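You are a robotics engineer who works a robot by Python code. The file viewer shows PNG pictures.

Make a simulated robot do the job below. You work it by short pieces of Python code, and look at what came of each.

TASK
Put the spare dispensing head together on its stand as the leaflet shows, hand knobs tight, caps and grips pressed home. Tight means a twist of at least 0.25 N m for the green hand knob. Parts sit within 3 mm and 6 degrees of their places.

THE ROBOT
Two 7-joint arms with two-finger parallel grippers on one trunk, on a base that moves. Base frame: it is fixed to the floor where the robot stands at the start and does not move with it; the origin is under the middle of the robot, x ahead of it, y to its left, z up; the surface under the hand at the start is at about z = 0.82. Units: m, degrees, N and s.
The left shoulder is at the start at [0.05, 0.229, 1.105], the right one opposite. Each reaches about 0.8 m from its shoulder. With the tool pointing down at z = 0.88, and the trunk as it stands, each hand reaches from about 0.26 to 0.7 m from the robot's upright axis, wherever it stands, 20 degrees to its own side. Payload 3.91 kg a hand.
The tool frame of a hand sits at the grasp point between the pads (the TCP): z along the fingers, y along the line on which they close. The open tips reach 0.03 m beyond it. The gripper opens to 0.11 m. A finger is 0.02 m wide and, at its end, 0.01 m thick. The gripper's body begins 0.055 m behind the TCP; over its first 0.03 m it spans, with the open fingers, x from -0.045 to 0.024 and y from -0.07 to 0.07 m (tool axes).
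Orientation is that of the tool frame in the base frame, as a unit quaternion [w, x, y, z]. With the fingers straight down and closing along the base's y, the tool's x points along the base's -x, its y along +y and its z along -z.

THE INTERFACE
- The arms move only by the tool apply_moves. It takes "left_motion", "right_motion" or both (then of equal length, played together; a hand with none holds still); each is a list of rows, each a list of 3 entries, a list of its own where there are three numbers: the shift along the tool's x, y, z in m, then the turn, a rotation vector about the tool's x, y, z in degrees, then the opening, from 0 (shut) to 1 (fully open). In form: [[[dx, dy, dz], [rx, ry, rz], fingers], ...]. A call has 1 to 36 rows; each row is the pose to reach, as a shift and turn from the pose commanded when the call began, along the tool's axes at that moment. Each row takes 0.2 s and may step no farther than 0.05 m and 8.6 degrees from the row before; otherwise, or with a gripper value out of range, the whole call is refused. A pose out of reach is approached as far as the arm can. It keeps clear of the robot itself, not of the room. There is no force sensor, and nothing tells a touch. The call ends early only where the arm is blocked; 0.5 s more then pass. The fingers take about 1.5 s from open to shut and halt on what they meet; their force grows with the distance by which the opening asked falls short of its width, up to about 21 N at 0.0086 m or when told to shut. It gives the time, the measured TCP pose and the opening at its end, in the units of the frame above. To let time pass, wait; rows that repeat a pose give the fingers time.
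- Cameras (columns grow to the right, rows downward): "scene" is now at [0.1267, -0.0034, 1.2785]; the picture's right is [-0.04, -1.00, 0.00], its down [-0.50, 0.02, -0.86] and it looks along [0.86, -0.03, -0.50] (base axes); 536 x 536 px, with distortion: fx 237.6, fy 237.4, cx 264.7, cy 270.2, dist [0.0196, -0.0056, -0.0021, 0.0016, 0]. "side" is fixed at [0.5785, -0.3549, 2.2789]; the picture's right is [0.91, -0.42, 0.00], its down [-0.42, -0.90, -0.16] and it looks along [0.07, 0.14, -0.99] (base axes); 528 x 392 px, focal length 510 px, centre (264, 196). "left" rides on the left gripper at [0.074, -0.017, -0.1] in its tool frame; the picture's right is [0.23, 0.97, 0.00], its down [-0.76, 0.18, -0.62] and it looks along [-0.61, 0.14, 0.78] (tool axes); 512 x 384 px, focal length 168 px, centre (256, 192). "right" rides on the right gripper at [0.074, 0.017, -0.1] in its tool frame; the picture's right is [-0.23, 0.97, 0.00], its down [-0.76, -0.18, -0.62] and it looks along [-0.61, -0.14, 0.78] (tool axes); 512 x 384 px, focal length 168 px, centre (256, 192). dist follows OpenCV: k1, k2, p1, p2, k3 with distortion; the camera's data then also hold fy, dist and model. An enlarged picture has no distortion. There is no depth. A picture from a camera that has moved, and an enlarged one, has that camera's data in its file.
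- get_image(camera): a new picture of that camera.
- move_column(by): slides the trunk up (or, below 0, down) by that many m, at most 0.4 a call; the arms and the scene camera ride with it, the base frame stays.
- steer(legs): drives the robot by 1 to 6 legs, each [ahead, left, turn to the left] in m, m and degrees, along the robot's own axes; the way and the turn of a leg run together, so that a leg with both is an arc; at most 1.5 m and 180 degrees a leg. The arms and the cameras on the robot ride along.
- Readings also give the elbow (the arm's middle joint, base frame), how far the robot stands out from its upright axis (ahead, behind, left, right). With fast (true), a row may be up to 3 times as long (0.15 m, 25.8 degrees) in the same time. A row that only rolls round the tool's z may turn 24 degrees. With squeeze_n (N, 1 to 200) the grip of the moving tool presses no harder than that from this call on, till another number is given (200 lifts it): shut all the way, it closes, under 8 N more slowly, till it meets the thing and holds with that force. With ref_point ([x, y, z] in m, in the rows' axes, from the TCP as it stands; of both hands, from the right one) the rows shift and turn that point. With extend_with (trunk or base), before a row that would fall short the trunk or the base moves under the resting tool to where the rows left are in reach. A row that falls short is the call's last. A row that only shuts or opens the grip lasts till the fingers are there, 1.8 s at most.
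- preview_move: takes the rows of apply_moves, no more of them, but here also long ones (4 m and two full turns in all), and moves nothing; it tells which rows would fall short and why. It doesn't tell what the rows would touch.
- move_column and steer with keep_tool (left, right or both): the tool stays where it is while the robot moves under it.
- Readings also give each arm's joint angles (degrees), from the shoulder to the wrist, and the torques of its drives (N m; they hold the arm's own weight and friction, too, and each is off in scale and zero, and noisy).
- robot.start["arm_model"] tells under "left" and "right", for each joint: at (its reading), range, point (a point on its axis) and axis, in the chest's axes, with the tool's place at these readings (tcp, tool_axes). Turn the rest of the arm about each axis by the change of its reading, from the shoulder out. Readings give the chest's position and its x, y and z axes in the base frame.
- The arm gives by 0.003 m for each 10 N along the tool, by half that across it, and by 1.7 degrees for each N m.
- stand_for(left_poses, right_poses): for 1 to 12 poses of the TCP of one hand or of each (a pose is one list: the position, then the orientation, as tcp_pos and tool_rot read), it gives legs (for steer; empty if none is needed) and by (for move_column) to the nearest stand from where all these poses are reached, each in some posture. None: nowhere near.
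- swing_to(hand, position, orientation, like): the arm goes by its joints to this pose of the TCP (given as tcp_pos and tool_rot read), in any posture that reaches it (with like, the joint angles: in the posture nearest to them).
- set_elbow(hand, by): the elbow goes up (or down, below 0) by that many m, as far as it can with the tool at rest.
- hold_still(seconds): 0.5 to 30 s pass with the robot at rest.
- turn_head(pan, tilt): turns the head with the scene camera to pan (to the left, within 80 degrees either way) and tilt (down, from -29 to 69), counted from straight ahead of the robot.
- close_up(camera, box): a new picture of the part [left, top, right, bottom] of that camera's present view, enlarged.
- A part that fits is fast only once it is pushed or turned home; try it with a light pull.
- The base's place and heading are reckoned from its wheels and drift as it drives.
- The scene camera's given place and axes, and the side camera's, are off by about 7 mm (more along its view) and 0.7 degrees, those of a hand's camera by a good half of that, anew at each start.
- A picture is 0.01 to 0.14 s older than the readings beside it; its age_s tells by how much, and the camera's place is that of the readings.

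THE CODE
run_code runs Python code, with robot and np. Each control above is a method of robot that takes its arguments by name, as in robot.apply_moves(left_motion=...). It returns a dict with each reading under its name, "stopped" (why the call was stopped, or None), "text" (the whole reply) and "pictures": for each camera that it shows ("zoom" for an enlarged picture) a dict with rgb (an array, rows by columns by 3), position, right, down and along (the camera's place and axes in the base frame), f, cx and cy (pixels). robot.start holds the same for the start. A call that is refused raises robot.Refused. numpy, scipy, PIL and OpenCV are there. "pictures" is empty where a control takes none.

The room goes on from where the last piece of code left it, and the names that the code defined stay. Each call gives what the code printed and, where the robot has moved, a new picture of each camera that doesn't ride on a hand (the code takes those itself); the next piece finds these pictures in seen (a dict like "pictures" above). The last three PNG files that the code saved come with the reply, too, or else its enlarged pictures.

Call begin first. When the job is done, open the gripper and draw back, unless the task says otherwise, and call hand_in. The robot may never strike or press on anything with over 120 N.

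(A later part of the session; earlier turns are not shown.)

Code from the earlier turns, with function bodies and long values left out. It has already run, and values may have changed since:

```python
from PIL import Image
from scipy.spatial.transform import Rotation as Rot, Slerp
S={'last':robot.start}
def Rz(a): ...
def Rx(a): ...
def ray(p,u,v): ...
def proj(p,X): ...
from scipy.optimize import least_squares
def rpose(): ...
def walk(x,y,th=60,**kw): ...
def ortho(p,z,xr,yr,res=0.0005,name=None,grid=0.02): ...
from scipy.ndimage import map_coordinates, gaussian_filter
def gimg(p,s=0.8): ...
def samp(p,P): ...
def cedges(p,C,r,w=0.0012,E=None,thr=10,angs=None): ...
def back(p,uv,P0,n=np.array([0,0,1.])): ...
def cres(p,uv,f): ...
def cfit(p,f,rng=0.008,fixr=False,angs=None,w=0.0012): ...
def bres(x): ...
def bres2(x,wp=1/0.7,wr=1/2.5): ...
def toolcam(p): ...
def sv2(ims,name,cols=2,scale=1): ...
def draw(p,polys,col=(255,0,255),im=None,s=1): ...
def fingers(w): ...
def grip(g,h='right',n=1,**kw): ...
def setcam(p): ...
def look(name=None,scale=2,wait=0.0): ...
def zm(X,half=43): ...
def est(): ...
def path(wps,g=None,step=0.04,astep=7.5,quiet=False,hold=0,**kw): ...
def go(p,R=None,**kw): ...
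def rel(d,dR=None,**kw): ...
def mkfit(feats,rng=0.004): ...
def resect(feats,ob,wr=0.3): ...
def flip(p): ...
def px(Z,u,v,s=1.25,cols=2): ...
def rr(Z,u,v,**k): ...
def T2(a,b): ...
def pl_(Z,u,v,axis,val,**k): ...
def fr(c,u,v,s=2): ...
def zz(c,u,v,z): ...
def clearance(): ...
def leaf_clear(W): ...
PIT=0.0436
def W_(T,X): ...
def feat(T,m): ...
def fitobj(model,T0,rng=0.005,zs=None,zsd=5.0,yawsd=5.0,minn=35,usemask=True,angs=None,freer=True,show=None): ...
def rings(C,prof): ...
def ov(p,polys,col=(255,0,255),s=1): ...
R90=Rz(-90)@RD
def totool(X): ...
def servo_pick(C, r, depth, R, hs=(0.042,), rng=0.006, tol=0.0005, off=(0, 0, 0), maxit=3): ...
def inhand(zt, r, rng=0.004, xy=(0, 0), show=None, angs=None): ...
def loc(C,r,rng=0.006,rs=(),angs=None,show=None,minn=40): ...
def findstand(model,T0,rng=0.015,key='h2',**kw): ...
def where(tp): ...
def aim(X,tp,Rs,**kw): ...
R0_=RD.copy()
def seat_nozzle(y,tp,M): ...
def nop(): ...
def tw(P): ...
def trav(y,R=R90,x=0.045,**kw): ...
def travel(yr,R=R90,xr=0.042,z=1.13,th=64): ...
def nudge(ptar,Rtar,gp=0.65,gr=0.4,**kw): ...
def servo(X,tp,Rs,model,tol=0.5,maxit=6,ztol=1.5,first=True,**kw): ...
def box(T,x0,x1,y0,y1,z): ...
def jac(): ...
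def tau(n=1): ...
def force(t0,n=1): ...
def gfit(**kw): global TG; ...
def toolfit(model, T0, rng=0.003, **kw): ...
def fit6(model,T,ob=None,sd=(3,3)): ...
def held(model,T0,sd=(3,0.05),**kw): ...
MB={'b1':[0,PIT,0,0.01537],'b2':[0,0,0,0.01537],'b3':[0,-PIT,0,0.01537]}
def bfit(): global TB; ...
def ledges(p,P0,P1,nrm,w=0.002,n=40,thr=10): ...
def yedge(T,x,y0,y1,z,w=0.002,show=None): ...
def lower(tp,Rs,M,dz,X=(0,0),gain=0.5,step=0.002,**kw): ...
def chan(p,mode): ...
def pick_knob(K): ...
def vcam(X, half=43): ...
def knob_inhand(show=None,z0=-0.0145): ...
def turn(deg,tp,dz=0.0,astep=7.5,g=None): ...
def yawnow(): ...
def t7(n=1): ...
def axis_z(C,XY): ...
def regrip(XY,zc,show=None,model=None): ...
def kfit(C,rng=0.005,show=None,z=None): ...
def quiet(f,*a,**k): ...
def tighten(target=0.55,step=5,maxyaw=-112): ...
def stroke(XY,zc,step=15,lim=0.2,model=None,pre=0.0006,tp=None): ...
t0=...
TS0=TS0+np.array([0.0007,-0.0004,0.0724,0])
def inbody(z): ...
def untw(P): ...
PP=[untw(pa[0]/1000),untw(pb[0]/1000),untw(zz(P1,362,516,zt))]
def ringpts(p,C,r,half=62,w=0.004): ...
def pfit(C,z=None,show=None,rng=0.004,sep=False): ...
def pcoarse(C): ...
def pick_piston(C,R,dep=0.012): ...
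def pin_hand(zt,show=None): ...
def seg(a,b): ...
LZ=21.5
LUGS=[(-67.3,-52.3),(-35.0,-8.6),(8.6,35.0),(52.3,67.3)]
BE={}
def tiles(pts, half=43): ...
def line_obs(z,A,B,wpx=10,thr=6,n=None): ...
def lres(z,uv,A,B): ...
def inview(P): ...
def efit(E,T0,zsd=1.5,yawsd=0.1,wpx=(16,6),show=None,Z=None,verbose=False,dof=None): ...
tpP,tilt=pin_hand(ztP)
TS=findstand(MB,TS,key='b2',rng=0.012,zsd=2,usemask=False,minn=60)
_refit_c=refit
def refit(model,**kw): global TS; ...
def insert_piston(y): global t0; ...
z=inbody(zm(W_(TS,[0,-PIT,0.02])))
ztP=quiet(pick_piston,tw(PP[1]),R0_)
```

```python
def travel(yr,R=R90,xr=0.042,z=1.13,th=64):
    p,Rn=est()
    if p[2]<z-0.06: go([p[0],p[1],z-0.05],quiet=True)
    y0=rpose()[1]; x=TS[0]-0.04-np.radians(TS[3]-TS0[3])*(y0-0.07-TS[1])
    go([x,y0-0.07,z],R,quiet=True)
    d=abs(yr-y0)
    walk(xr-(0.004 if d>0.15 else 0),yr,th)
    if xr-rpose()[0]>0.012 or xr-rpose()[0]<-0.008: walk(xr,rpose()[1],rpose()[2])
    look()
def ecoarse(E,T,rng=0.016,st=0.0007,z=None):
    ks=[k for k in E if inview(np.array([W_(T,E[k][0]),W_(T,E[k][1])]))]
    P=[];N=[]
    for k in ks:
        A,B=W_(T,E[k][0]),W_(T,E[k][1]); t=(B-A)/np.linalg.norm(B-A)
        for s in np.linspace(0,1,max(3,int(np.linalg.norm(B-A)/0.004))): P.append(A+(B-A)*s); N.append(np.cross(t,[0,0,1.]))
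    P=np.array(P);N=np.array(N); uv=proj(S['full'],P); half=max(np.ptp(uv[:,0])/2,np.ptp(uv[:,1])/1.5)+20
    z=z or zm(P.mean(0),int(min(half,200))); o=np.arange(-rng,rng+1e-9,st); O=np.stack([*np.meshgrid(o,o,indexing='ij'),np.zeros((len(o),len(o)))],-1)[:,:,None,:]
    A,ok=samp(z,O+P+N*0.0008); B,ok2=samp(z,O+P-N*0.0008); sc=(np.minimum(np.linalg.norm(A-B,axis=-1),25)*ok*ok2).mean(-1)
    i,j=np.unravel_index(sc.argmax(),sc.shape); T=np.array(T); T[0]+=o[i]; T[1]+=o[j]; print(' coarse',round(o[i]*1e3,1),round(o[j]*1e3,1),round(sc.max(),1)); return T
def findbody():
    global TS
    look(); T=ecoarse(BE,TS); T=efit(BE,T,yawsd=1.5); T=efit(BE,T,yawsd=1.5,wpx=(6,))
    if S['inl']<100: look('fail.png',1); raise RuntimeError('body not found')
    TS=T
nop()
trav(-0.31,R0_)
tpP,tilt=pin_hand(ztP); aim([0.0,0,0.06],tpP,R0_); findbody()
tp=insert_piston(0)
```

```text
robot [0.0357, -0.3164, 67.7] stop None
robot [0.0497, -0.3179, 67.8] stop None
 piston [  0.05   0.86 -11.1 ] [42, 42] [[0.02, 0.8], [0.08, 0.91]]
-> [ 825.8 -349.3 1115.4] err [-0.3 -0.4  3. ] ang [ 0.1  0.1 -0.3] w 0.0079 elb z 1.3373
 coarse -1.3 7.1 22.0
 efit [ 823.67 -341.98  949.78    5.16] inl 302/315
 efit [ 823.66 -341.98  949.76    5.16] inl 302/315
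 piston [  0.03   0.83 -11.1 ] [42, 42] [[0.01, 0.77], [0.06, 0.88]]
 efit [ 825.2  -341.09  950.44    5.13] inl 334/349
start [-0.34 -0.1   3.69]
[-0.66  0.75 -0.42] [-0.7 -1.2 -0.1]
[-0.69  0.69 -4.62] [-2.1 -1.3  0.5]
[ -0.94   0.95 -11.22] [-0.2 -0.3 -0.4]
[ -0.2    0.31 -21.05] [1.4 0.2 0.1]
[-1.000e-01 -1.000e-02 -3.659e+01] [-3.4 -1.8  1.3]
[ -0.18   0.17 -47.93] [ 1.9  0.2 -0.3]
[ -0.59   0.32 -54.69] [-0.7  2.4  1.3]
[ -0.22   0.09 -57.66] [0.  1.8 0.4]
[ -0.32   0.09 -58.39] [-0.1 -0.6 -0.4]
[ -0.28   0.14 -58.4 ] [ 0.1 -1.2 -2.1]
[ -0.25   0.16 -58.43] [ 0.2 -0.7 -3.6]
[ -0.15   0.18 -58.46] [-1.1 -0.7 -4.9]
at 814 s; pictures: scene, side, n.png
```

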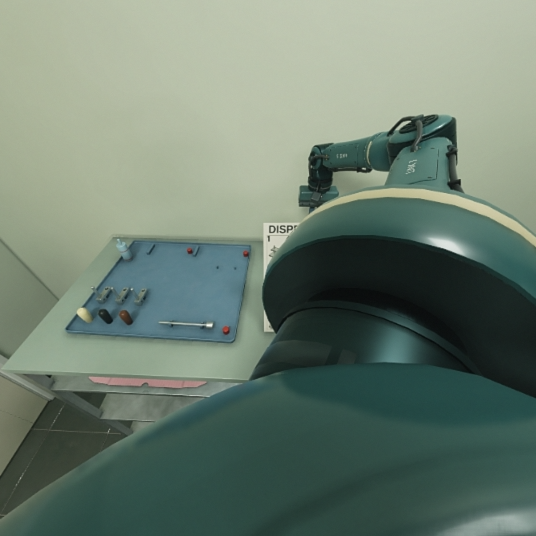

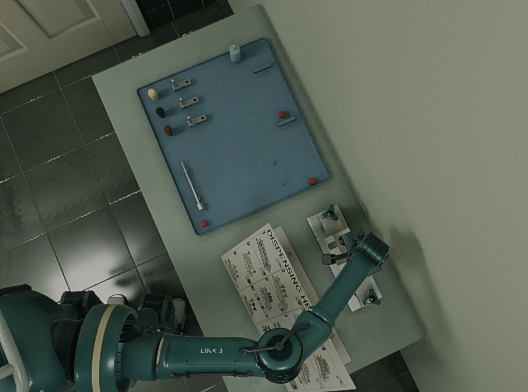

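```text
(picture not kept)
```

```python
rel([0,0,0.001],quiet=True); grip(0.2); rel([0,0,0.04],quiet=True,step=0.02)
trav(0.27,R0_)
ztP=quiet(pick_piston,tw(PP[2]),R0_); print(S['last']['right_gripper_width'],pin_hand(ztP))
assert S['last']['right_gripper_width']>0.006
trav(-0.28,R0_)
tpP,tilt=pin_hand(ztP); aim([0.0,PIT,0.06],tpP,R0_); findbody()
tp=insert_piston(PIT)
```

```text
width 0.0219 None
robot [0.0109, 0.2665, 67.6] stop None
 piston [  0.2    0.22 -11.87] [42, 38] [[0.11, 0.21], [0.31, 0.22]]
0.008 (array([0.00022852, 0.00036728, 0.10586733]), array([0.2942379 , 0.02054523]))
robot [0.0391, -0.3027, 67.9] stop None
 piston [  0.11   0.22 -11.87] [42, 42] [[0.05, 0.21], [0.17, 0.23]]
-> [ 820.8 -297.8 1114.4] err [-1.   0.9 -0.3] ang [ 0.1  0.  -0. ] w 0.008 elb z 1.3132
 coarse 3.6 9.2 20.4
 efit [ 827.66 -331.34  949.25    5.96] inl 291/298
 efit [ 827.66 -331.33  949.29    5.96] inl 287/295
 piston [  0.07   0.18 -11.87] [42, 42] [[0.02, 0.17], [0.11, 0.19]]
 efit [ 828.73 -331.83  949.96    5.89] inl 322/332
start [ 0.06 43.87  2.92]
[-0.44 44.66 -0.48] [-0.7  0.6 -0.2]
[-0.55 43.34 -5.39] [0.  0.2 0.6]
[ -0.82  44.05 -10.87] [-1.5 -0.3  0.8]
[ -0.43  43.03 -21.25] [-6.2 -1.5  2.6]
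[  0.14  42.98 -36.59] [-9.1 -1.1  4.2]
[  0.19  42.95 -48.7 ] [-12.3  -1.6   6.1]
[ -0.1   44.33 -54.63] [-12.8  -0.7   6. ]
[  0.07  43.79 -57.61] [-19.2  -2.9  10.4]
[  0.32  43.34 -57.9 ] [-7.6 -0.6  3.7]
[  0.07  43.36 -58.9 ] [-13.2  -1.7   4.9]
[  0.13  43.4  -58.95] [-11.3  -1.3   1.9]
[  0.25  43.49 -58.96] [-18.2  -3.5   2.2]
at 848 s; pictures: scene, side, a.png
```

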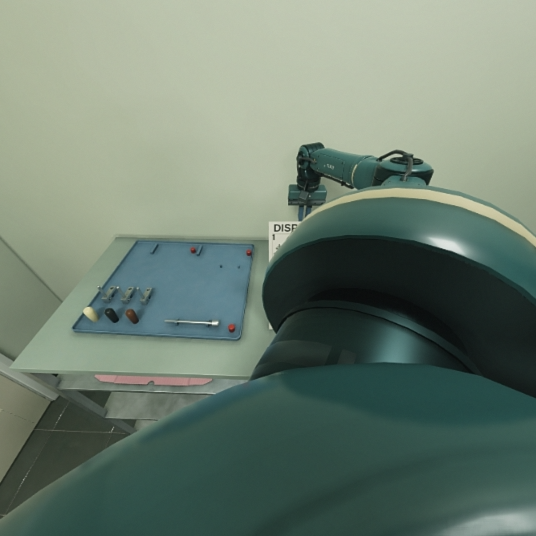

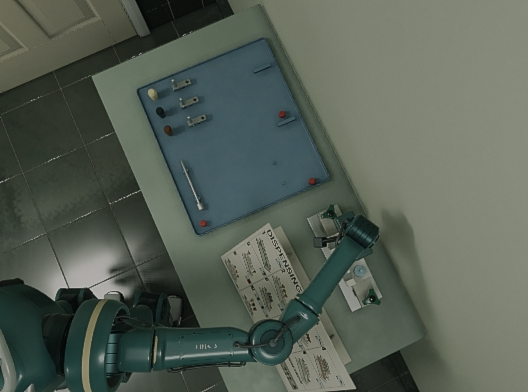

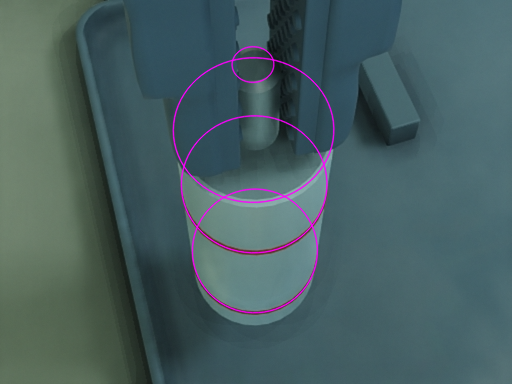

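```python
print(clearance(),S['last']['right_joint angles'],S['last']['right_elbow'])
rel([0,0,0.0015],quiet=True); grip(0.2); rel([0,0,0.04],quiet=True,step=0.02)
aim([0.02,-0.015,0.095],[0,0,0],R0_,g=1.0,quiet=True); refit(BE)
ZS=[inbody(zm(W_(TS,[0,y,0.025]))) for y in (PIT,0,-PIT)]
def stemfit(z,y,zt=0.036):
    g,uv,n=cfit(z,[0,y,zt-0.0225,0.0146],0.002,angs=np.arange(-75,76,3.),fixr=True,w=0.0008)
    return g,n
ims=[]
for z,y in zip(ZS,(PIT,0,-PIT)):
    g,n=stemfit(z,y); print((g*1000).round(2),n); ims.append(ov(z,rings([g[0],g[1],0.036],[(3.4,0),(4.6,-1.2),(4.6,-21.5),(14.6,-22.5)])))
sv2(ims,'a.png',3)
```

```text
0.127 [5.7, 82.9, -9.9, 54.2, -93.4, 82.4, -152.5] [0.565, -0.4362, 1.2273]
width 0.0218 None
 efit [ 828.5  -332.25  948.24    5.76] inl 373/437
[-0.38 42.93 13.5  14.6 ] 34
[-0.74 -0.82 13.5  14.6 ] 27
[ -0.55 -43.05  13.5   14.6 ] 26
at 852 s; pictures: scene, side, a.png
```

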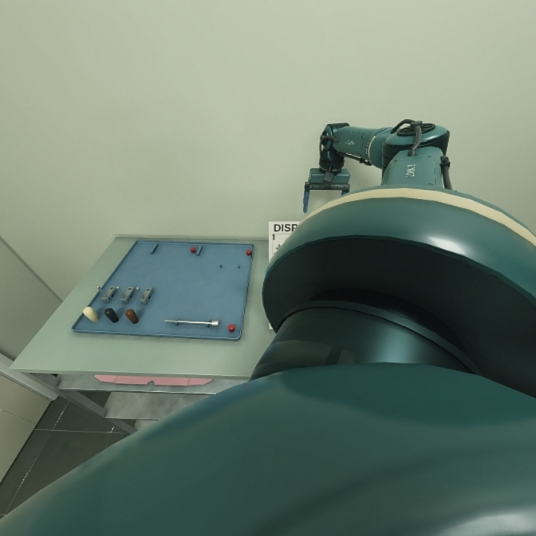

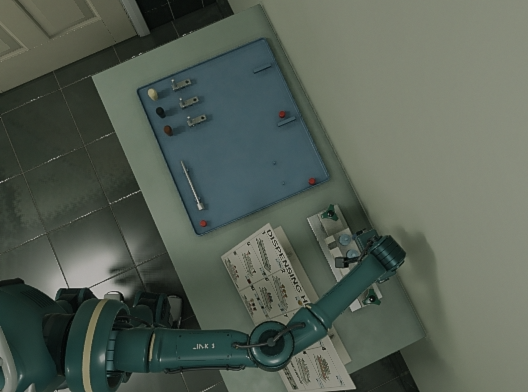

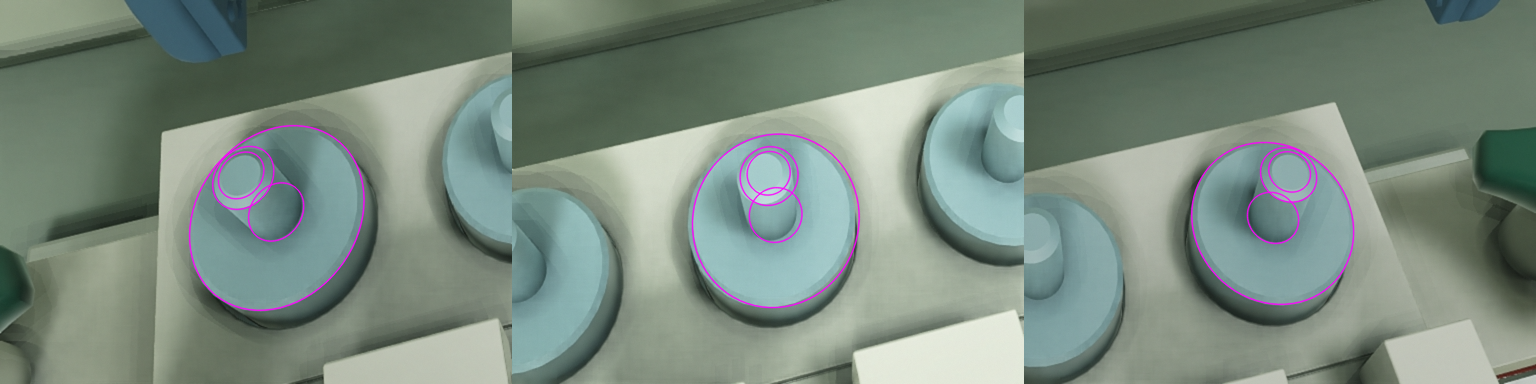

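```python
STEM={1:(-0.3,42.9),0:(-0.6,-0.5),-1:(-0.5,-43.1)}
trav(0.20,R90)
LV=[np.array([0.571,y,0.847]) for y in (0.146,0.206,0.266)]
P=tw(LV[0]); go(P+[0.0,-0.07,0.10],Rz(TS[3]-TS0[3])@R90,g=0.22,quiet=True); look('b.png',1)
z=zm(P+[0.015,0,0],55); ortho(z,0.847,(P[0]-0.025,P[0]+0.06),(P[1]-0.035,P[1]+0.035),0.0001,'a.png',0.01); print(P)
```

```text
robot [-0.0042, 0.1749, 69.7] stop None
robot [0.0085, 0.1769, 69.9] stop None
[0.53912688 0.18223545 0.847     ]
at 862 s; pictures: scene, side, b.png, a.png
```

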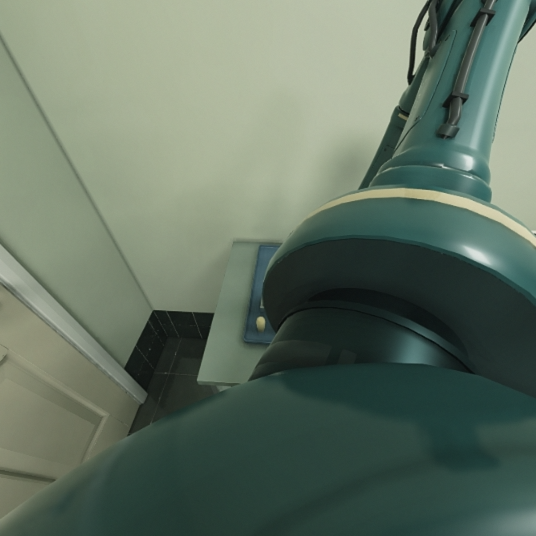

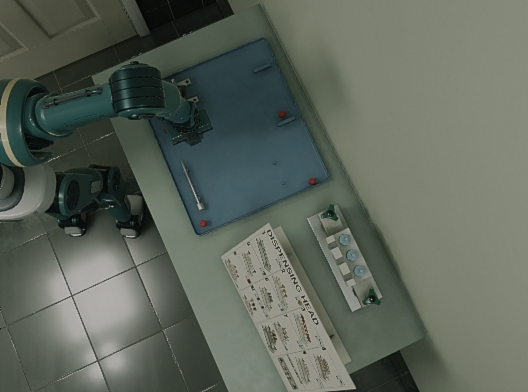

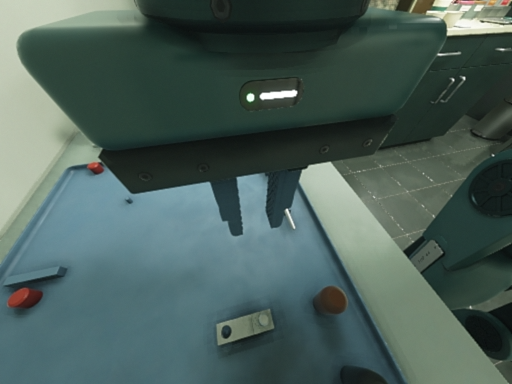

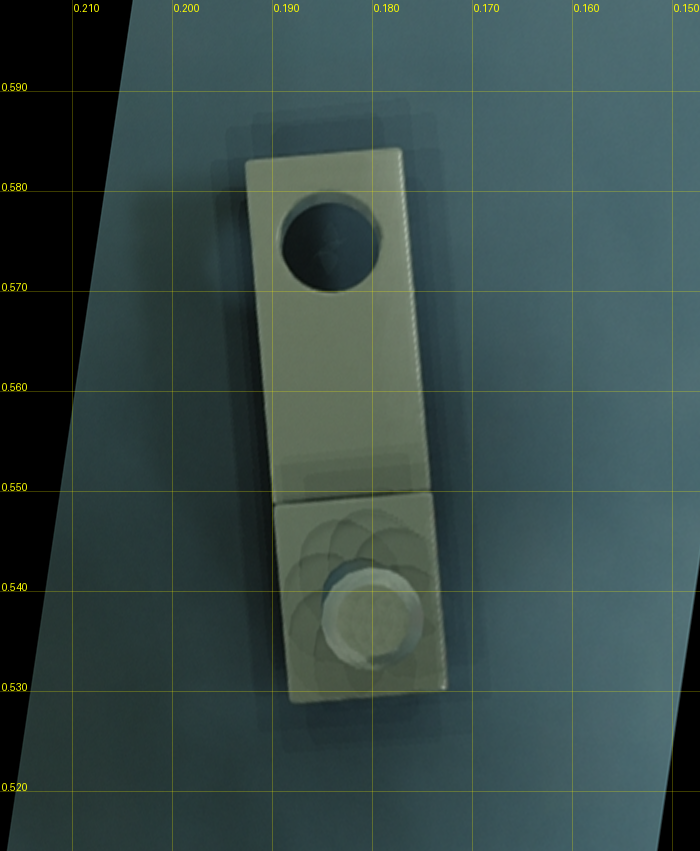

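```python
LE={'l1':seg([-9,7.9,0],[9,7.9,0]),'l2':seg([11,7.9,0],[27,7.9,0]),'l3':seg([27,7.9,0],[43.4,7.9,0]),
    'r1':seg([-9,-7.9,0],[9,-7.9,0]),'r2':seg([11,-7.9,0],[27,-7.9,0]),'r3':seg([27,-7.9,0],[43.4,-7.9,0]),
    'e0':seg([-10,-7,0],[-10,7,0]),'e1':seg([44.4,-7,0],[44.4,7,0]),'m':seg([10,-7,0],[10,7,0])}
def lfit(T,coarse=0,show=None,z=None,zsd=1.0,yawsd=2,verbose=False,E=None):
    z=z or zm(W_(T,[0.017,0,0]),48); E=E or LE
    if coarse: T=ecoarse(E,T,coarse,0.0005,z=z)
    T=efit(E,T,zsd=zsd,yawsd=yawsd,wpx=(10,4),Z=[z],verbose=verbose)
    if show: Image.fromarray(ov(z,[[W_(T,a),W_(T,b)] for a,b in E.values()]+rings(W_(T,[0.0357,0,0]),[(5.15,0)])+rings(T[:3],[(4,0),(4,47.5)]),s=2)).save(show)
    return T
TL=lfit([0.5394,0.1812,0.847,4.75],verbose=True); TLtop=TL.copy()
go(W_(TL,[0,0,0.095]),Rz(TL[3])@R90,quiet=True); look(); TL=lfit(TL,verbose=True,show='a.png')
```

```text
efit [539.44 181.24 847.47   4.86] inl 137/137
{'l1': (-0.4, 16), 'l2': (-0.1, 15), 'l3': (0.2, 16), 'r1': (0.7, 15), 'r2': (0.1, 14), 'r3': (-0.2, 15), 'e0': (0.2, 15), 'e1': (0.2, 16), 'm': (-0.5, 15)}
 efit [539.22 182.62 846.8    5.27] inl 50/55
{'l1': (0.8, 13), 'l2': (-1.4, 5), 'r1': (-0.2, 7), 'e0': (0.7, 10), 'e1': (-0.7, 10), 'm': (-0.5, 10)}
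at 863 s; pictures: scene, side, a.png
```

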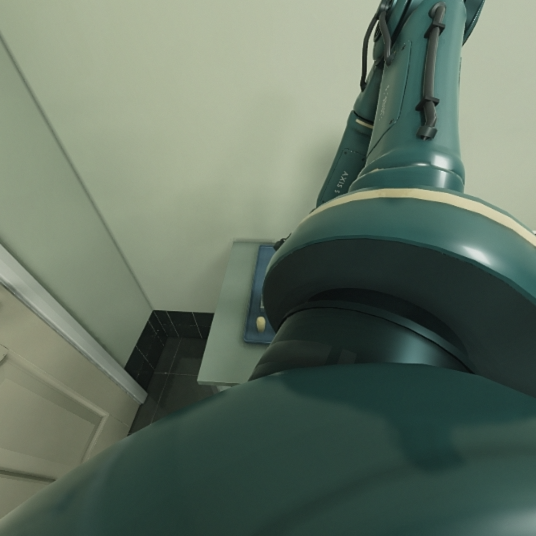

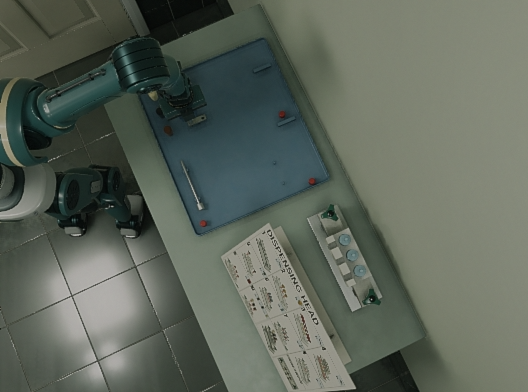

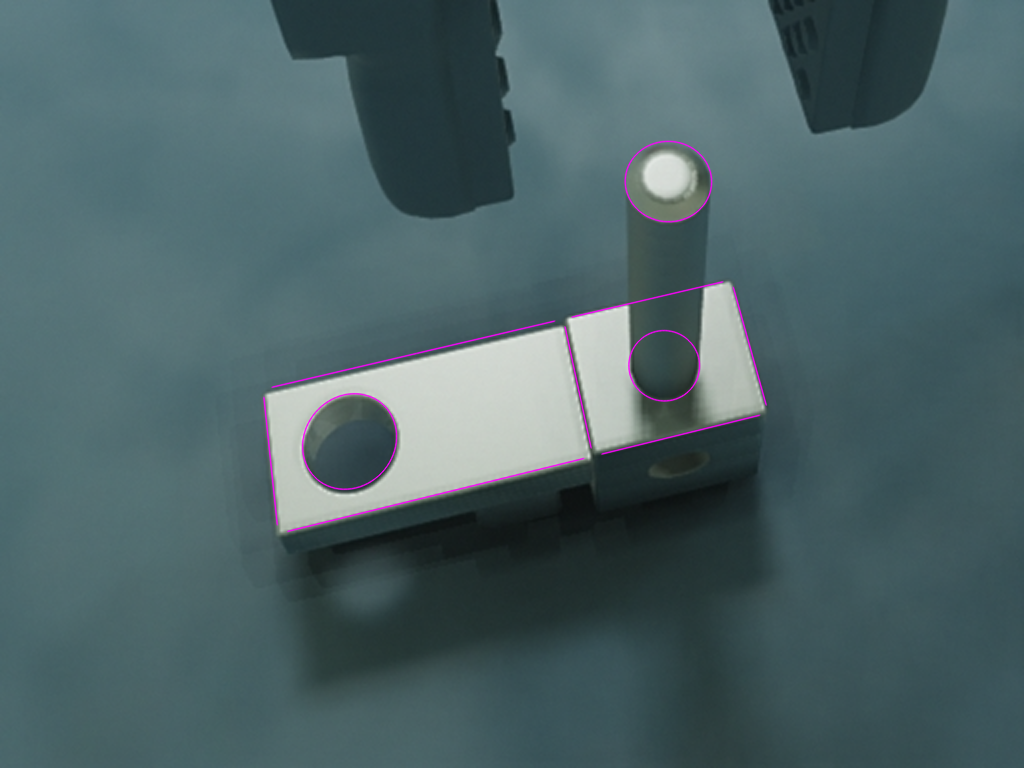

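```python
AZ=-1.4
LE={'l1':seg([-9,7.9,0],[9,7.9,0]),'l2':seg([11,7.9,AZ],[27,7.9,AZ]),'l3':seg([27,7.9,AZ],[43.4,7.9,AZ]),
    'r1':seg([-9,-7.9,0],[-5,-7.9,0]),'r0':seg([5,-7.9,0],[9,-7.9,0]),'r2':seg([11,-7.9,AZ],[27,-7.9,AZ]),'r3':seg([27,-7.9,AZ],[43.4,-7.9,AZ]),
    'e0':seg([-10,-7,0],[-10,7,0]),'e1':seg([44.45,-7,AZ],[44.45,7,AZ]),'m':seg([10,-7,0],[10,7,0])}
TL[3]=4.86; TL[2]+=0.0008; TL=lfit(TL,verbose=True)
LD=0.054   # block top at this tool z
def lever_hand(T0=None,show=None,verbose=False):
    z=vcam([0.017,0,-LD],48); T=lfit([0,0,-LD,0] if T0 is None else T0,z=z,show=show,verbose=verbose,zsd=2)
    return T
def pick_lever(TL):
    R=Rz(TL[3])@R90
    go(W_(TL,[0,0,0.085]),R,quiet=True); look(); TL=lfit(TL,yawsd=0.3)
    go(W_(TL,[0,0,LD]),R,quiet=True,step=0.015)
    for i in range(4):
        look(); TL=lfit(TL,yawsd=0.3); e=W_(TL,[0,0,LD])-est()[0]; print('  resid',(e*1000).round(2))
        if np.abs(e[:2]).max()<0.0005 and abs(e[2])<0.0015 or i==3: break
        nudge(W_(TL,[0,0,LD]),R)
    T=lever_hand(); grip(0.0,squeeze_n=200); look(); T=lever_hand(T)
    rel([0,0,0.03],step=0.01,quiet=True); look(); T=lever_hand(T,'a.png',True)
    return T
THL=pick_lever(TL)
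```

```text
efit [539.28 182.59 846.72   5.1 ] inl 94/99
{'l1': (0.9, 13), 'l2': (0.4, 12), 'l3': (0.6, 12), 'r1': (-0.5, 4), 'r0': (-0.2, 5), 'r2': (-0.9, 11), 'r3': (-0.8, 12), 'e0': (0.4, 10), 'e1': (-0.2, 10), 'm': (-0.7, 10)}
 efit [539.44 180.38 846.69   5.14] inl 99/100
 efit [540.19 181.67 846.39   5.16] inl 99/100
  resid [ 1.06 -0.32 -0.29]
 efit [540.21 181.4  846.25   5.18] inl 100/100
  resid [ 1.01 -0.56 -0.36]
 efit [539.21 182.39 846.02   5.18] inl 100/100
  resid [ 0.1  -1.14 -0.33]
 efit [539.76 181.37 846.48   5.19] inl 99/100
  resid [ 0.49 -1.73 -0.07]
 efit [-2.000e-02 -1.400e+00 -5.387e+01  3.700e-01] inl 98/99
width 0.0072 None
 efit [ -0.15  -1.83 -54.39   0.18] inl 93/94
 efit [ -0.1   -2.09 -54.82   0.1 ] inl 85/95
{'l1': (1.3, 15), 'l2': (0.3, 14), 'l3': (0.5, 15), 'r1': (-0.4, 3), 'r2': (-1.2, 11), 'r3': (-0.9, 14), 'e0': (-1.5, 7), 'e1': (0.3, 11), 'm': (-0.2, 5)}
at 868 s; pictures: scene, side, a.png
```

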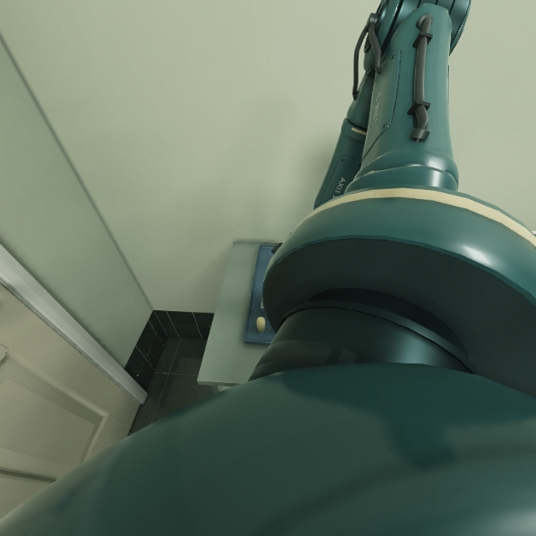

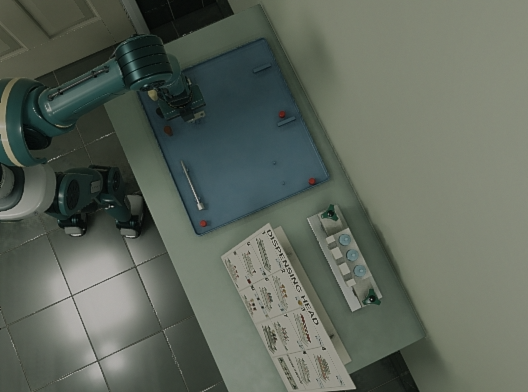

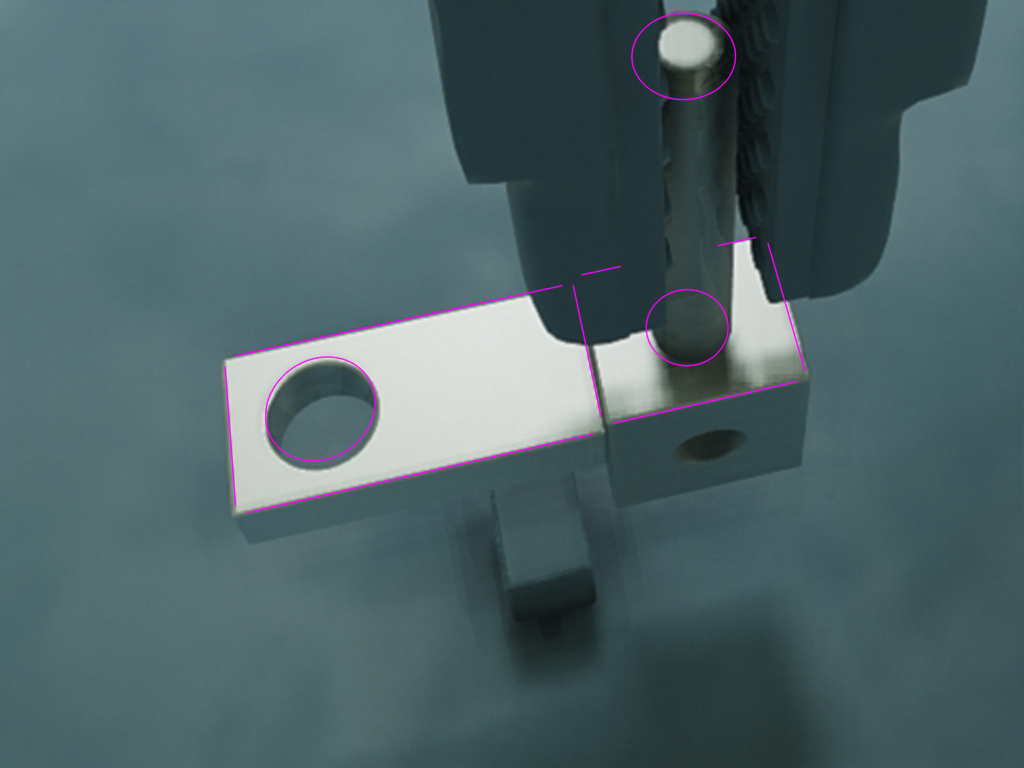

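```python
def lever_hand(T0=None,show=None,verbose=False,zsd=2):
    z=vcam([0.017,0,-LD],48); S['zl']=z
    return lfit([0,0,-LD,0] if T0 is None else T0,z=z,show=show,verbose=verbose,zsd=zsd)
THL[2]=-0.0540; THL[1]=-0.0016; THL=lever_hand(THL,zsd=0.02)
for uv in ((712,446),(618,506),(802,464),(248,545)):
    o,d=ray(S['zl'],512-uv[0]/2,384-uv[1]/2); y=THL[1]+0.008; print(((o+d*(y-o[1])/d[1]-THL[:3])*1000).round(1))
def lever_tp(T): return R90.T@T[:3],(R90.T@Rz(T[3])).T
trav(-0.33,R90)
THL=lever_hand(THL,zsd=0.02); tpL,RL=lever_tp(THL)
aim([-0.0355,-PIT,0.09],tpL,RL); findbody()
aim([-0.0355,-PIT,0.052],tpL,RL,step=0.015); refit(BE,show='a.png',verbose=True); print(where(tpL))
```

```text
efit [-1.80e-01 -1.74e+00 -5.40e+01  5.00e-02] inl 80/96
[ -0.5   8.  -10.7]
[  9.4   8.  -20.9]
[-10.2   8.  -21.1]
[44.8  8.  -8.9]
robot [0.0628, -0.3376, 70.2] stop None
 efit [ -0.15  -2.   -54.     0.37] inl 62/85
-> [ 797.5 -377.2 1092.2] err [-0.9 -1.7 -0. ] ang [-0.1  0.1 -0.2] w 0.0072 elb z 1.3908
 coarse 7.1 7.8 20.7
 efit [ 835.64 -323.78  949.81    6.61] inl 214/280
 efit [ 835.63 -323.78  949.86    6.6 ] inl 214/280
-> [ 805.3 -369.2 1055.9] err [-1.  -1.5 -0.4] ang [ 0.2 -0.3 -0.2] w 0.0072 elb z 1.3668
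 efit [ 836.1  -324.62  949.89    6.56] inl 197/242
{'f0': (-1.1, 6), 'r0': (-2.1, 4), 'b0': (3.7, 5), 'f1': (-0.2, 21), 'r1': (3.9, 3), 'a1': (0.5, 13), 'b1': (-1.0, 15), 'f2': (-0.1, 25), 'r2': (1.4, 7), 'a2': (0.6, 15), 'b2': (-2.7, 17), 'f3': (0.1, 20), 'a3': (0.3, 19), 'k0': (-0.2, 25), 'k1': (0.3, 25), 'sr': (-0.3, 22)}
[-35.41530178 -44.01524315  51.42178415]
at 876 s; pictures: scene, side, a.png
```

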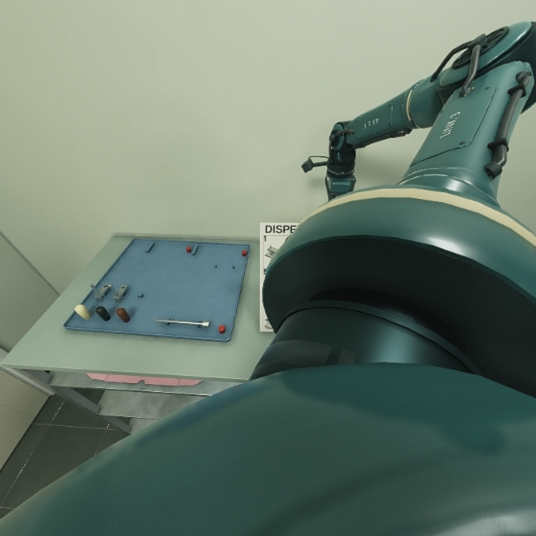

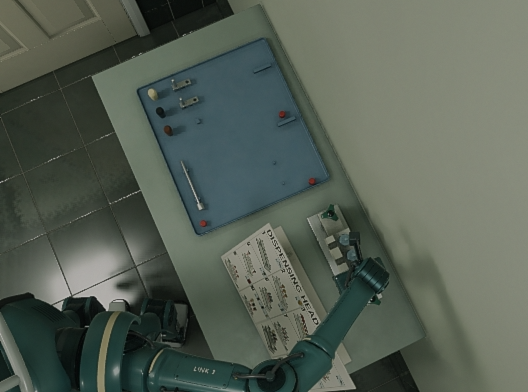

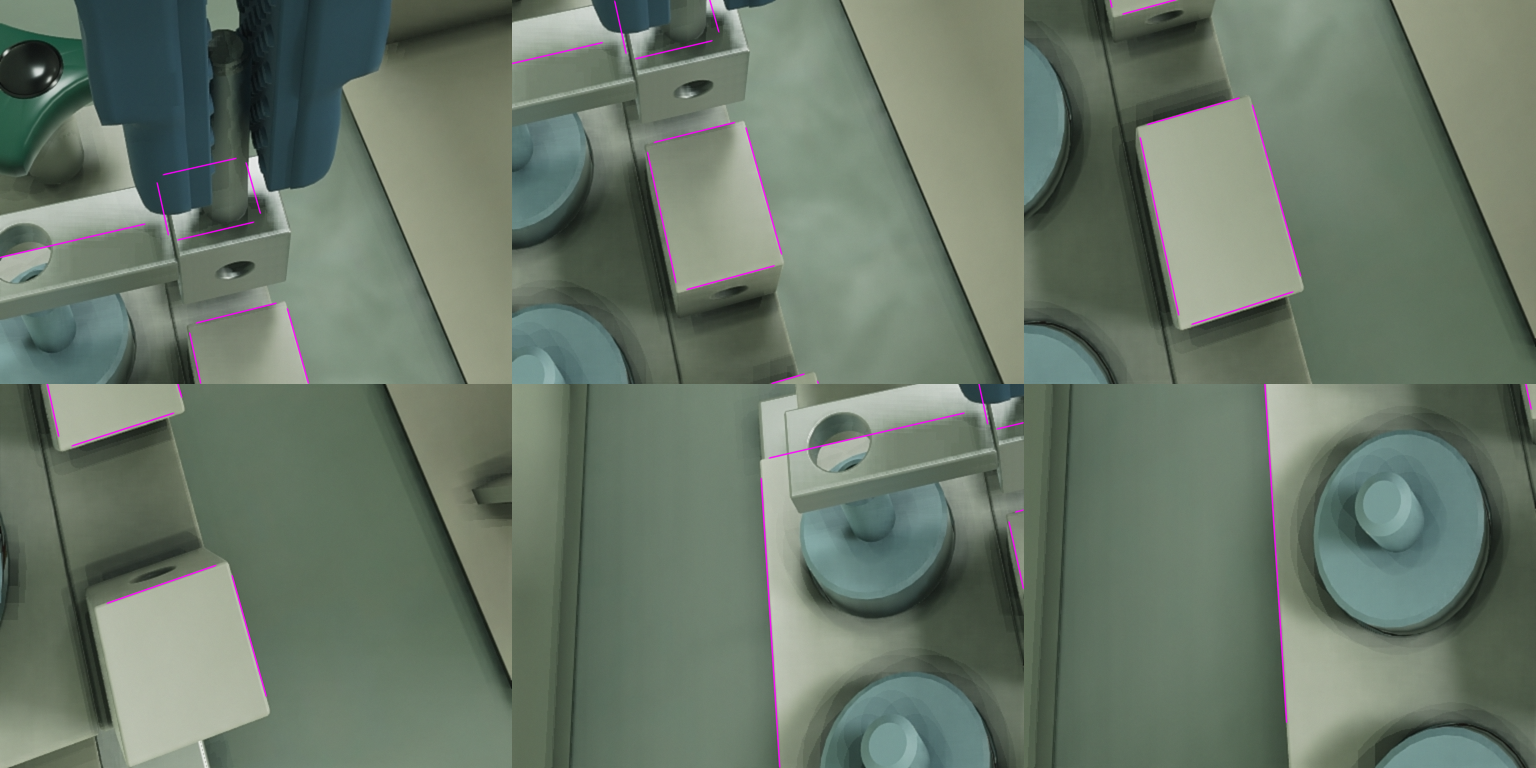

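```python
THL=lever_hand(THL,zsd=0.02,verbose=True)
z=S['zl']; T=THL
pol=[[W_(T,a),W_(T,b)] for a,b in LE.values()]+rings(W_(T,[0.0357,0,AZ/1e3]),[(5.15,0)])+[[W_(T,[0.011,0.008,-0.0075]),W_(T,[0.044,0.008,-0.0075])],[W_(T,[-0.01,0.008,-0.021]),W_(T,[0.01,0.008,-0.021])]]
a=ov(z,pol,s=2); b=ov(z,[],s=2); Image.fromarray(np.vstack([a[200:600,150:900],b[200:600,150:900]])).resize((1125,1200),Image.LANCZOS).save('a.png')
```

```text
efit [ 3.00e-02 -2.01e+00 -5.40e+01  6.10e-01] inl 83/96
{'l1': (0.7, 15), 'l2': (-0.2, 14), 'l3': (1.0, 15), 'r1': (-1.9, 3), 'r2': (-1.7, 11), 'r3': (-0.7, 14), 'e0': (-0.4, 8), 'e1': (0.2, 11), 'm': (0.3, 5)}
at 876 s; pictures: a.png
```

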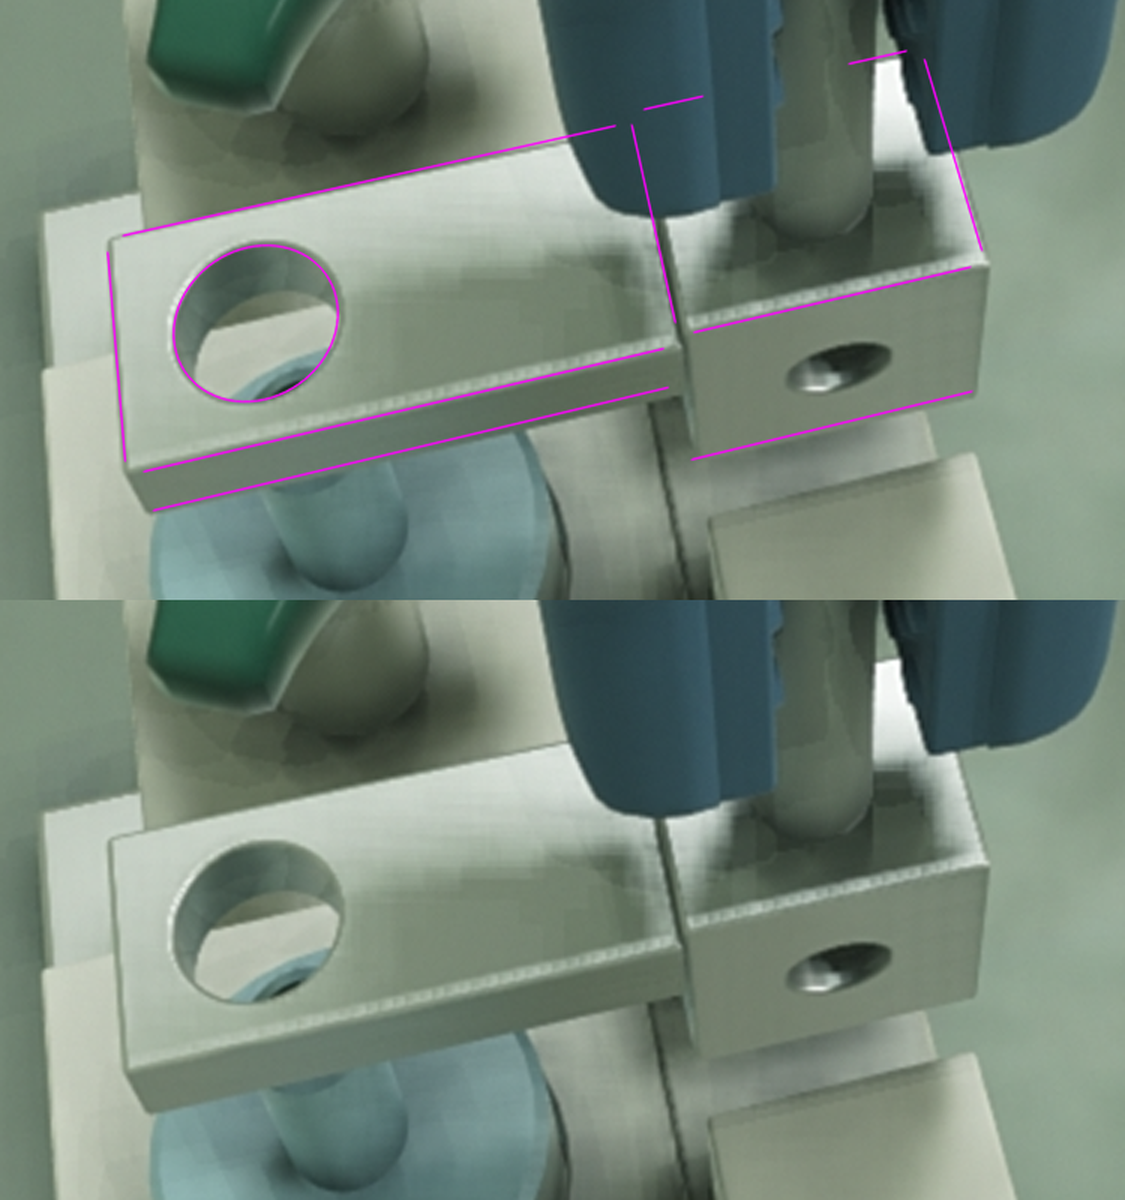

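```python
def insert_lever(y,T,x=-35.7):
    global t0
    tp,RL=lever_tp(T); X=np.array([x/1e3,y,0.0455])
    quiet(servo,X,tp,RL,BE,tol=0.35,maxit=8,first=False); print('start',where(tp).round(2))
    t0=tau(2); stuck=0
    for dz in (0.002,0.002,0.002,0.002,0.003,0.005,0.005,0.003,0.0015,0.0015,0.0015,0.0015):
        z0=where(tp)[2]
        f=quiet(lower,tp,RL,BE,dz,X=X[:2]*1000,gain=0.5,step=0.002); w=where(tp); print(w.round(2),f)
        stuck=stuck+1 if z0-w[2]<0.3 else 0
        if f[2]<-7 or stuck>=2: break
    return tp
nop(); THL[1]=-0.00195; THL[3]=0.4; THL[0]=-0.00005
tp=insert_lever(-0.04365,THL)
THL2=lever_hand(THL,zsd=0.02,show='a.png')
```

```text
start [-36.29 -45.79  45.63]
[-35.96 -43.41  43.34] [0.8 0.2 0. ]
[-36.04 -44.3   41.28] [-0.6 -0.1  0.2]
[-36.03 -44.38  38.88] [-2.5 -0.9  2.3]
[-34.82 -44.27  37.12] [-0.3 -0.6  0.2]
[-36.55 -44.2   34.99] [-1.6  1.   1.2]
[-35.66 -43.94  29.37] [-4.4  1.9  2. ]
[-35.29 -43.91  25.72] [-5.3  1.9  3.2]
[-35.63 -43.91  23.03] [-2.1  2.5  1. ]
[-35.   -43.89  21.65] [-1.6  2.7  0.8]
[-35.08 -43.87  20.26] [-2.9  2.4  1. ]
[-35.12 -43.86  19.71] [-3.   2.1 -1.9]
[-35.13 -43.88  19.85] [-6.8  3.1 -2.4]
 efit [-2.0e-02 -2.0e+00 -5.4e+01  6.7e-01] inl 76/89
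at 889 s; pictures: scene, side, n.png, a.png
```

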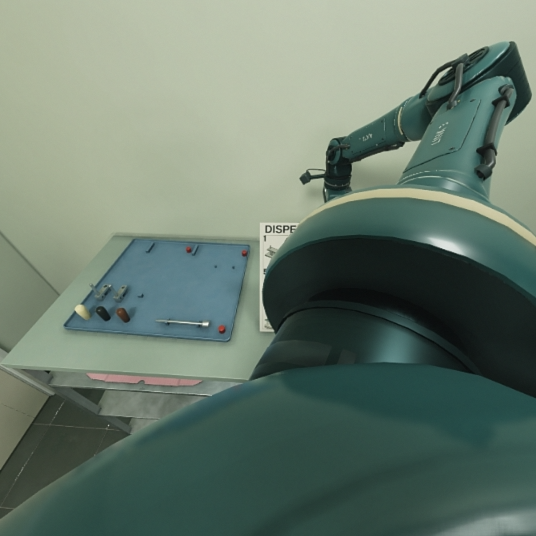

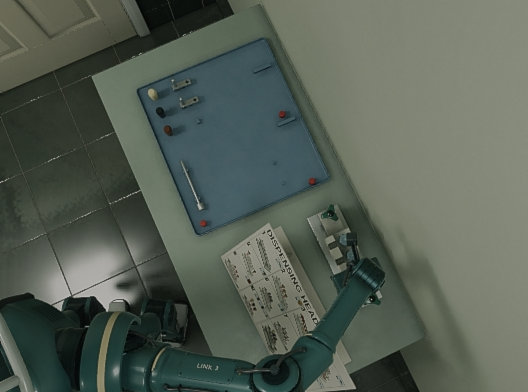

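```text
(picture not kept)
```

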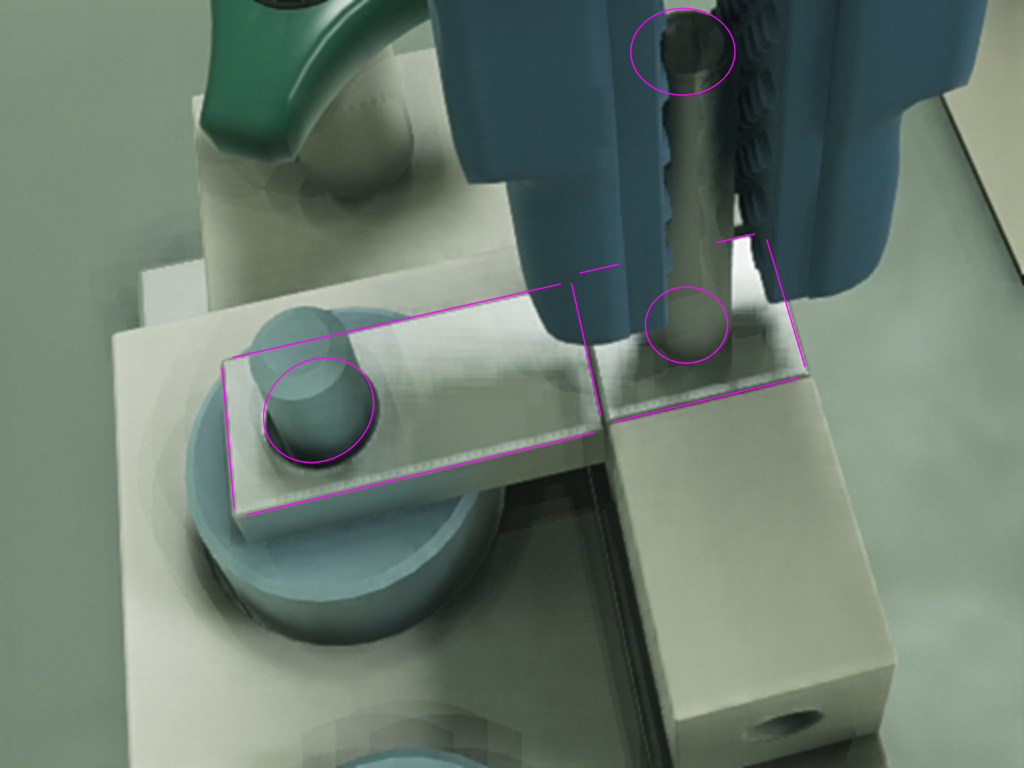

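```python
def nudge(ptar,Rtar,gp=0.55,gr=0.3,**kw):
    p,R=est(); d=ptar-p; rv=Rot.from_matrix(Rtar@R.T).as_rotvec()
    a=np.degrees(np.linalg.norm(rv))
    if a<0.8: rv=rv*(gr if a>0.35 else 0)
    d=np.where(np.abs(d)<0.003,d*gp,d)
    return go(p+d,Rot.from_rotvec(rv).as_matrix()@R,quiet=True,**kw)
def get_lever(i):
    trav(0.20+0.02*i,R90)
    P=tw(LV[i]); yaw=TS[3]-TS0[3]
    go(P+[0.0,-0.05,0.105],Rz(yaw)@R90,g=0.22,quiet=True); look()
    T=lfit([*P,yaw],coarse=0.014); T=lfit(T); assert S['inl']>70
    T=pick_lever(T)
    assert S['last']['right_gripper_width']>0.005
    return T
def pick_lever(TL):
    R=Rz(TL[3])@R90
    go(W_(TL,[0,0,0.085]),R,quiet=True); look(); TL=lfit(TL,yawsd=0.3); assert S['inl']>60
    go(W_(TL,[0,0,LD]),R,quiet=True,step=0.015)
    for i in range(5):
        look(); TL=lfit(TL,yawsd=0.3); e=W_(TL,[0,0,LD])-est()[0]; print('  resid',(e*1000).round(2))
        if np.abs(e[:2]).max()<0.0006 and abs(e[2])<0.0015 or i==4: break
        nudge(W_(TL,[0,0,LD]),R)
    T=lever_hand(); grip(0.0,squeeze_n=200); look(); T=lever_hand(T,zsd=0.05)
    rel([0,0,0.03],step=0.01,quiet=True); look(); T=lever_hand(T,'a.png',True,zsd=0.05)
    return T
rel([0,0,0.0015],quiet=True); grip(0.22); rel([0,0,0.05],quiet=True,step=0.02)
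THL=get_lever(1)
```

```text
width 0.0241 None
robot [0.0013, 0.2017, 71.0] stop None
 coarse -0.5 3.5 24.3
 efit [534.35 249.46 847.91   5.59] inl 119/122
 efit [534.34 249.49 848.33   5.6 ] inl 120/120
 efit [533.81 248.83 847.87   5.59] inl 36/45
Traceback (most recent call last):
  File "code97", line 28, in <module>
    THL=get_lever(1)
  File "code97", line 13, in get_lever
    T=pick_lever(T)
  File "code97", line 18, in pick_lever
    go(W_(TL,[0,0,0.085]),R,quiet=True); look(); TL=lfit(TL,yawsd=0.3); assert S['inl']>60
                                                                               ^^^^^^^^^^^
AssertionError
at 898 s; pictures: scene, side, 3053_zoom.png, 3054_zoom.png, 3057_zoom.png
```

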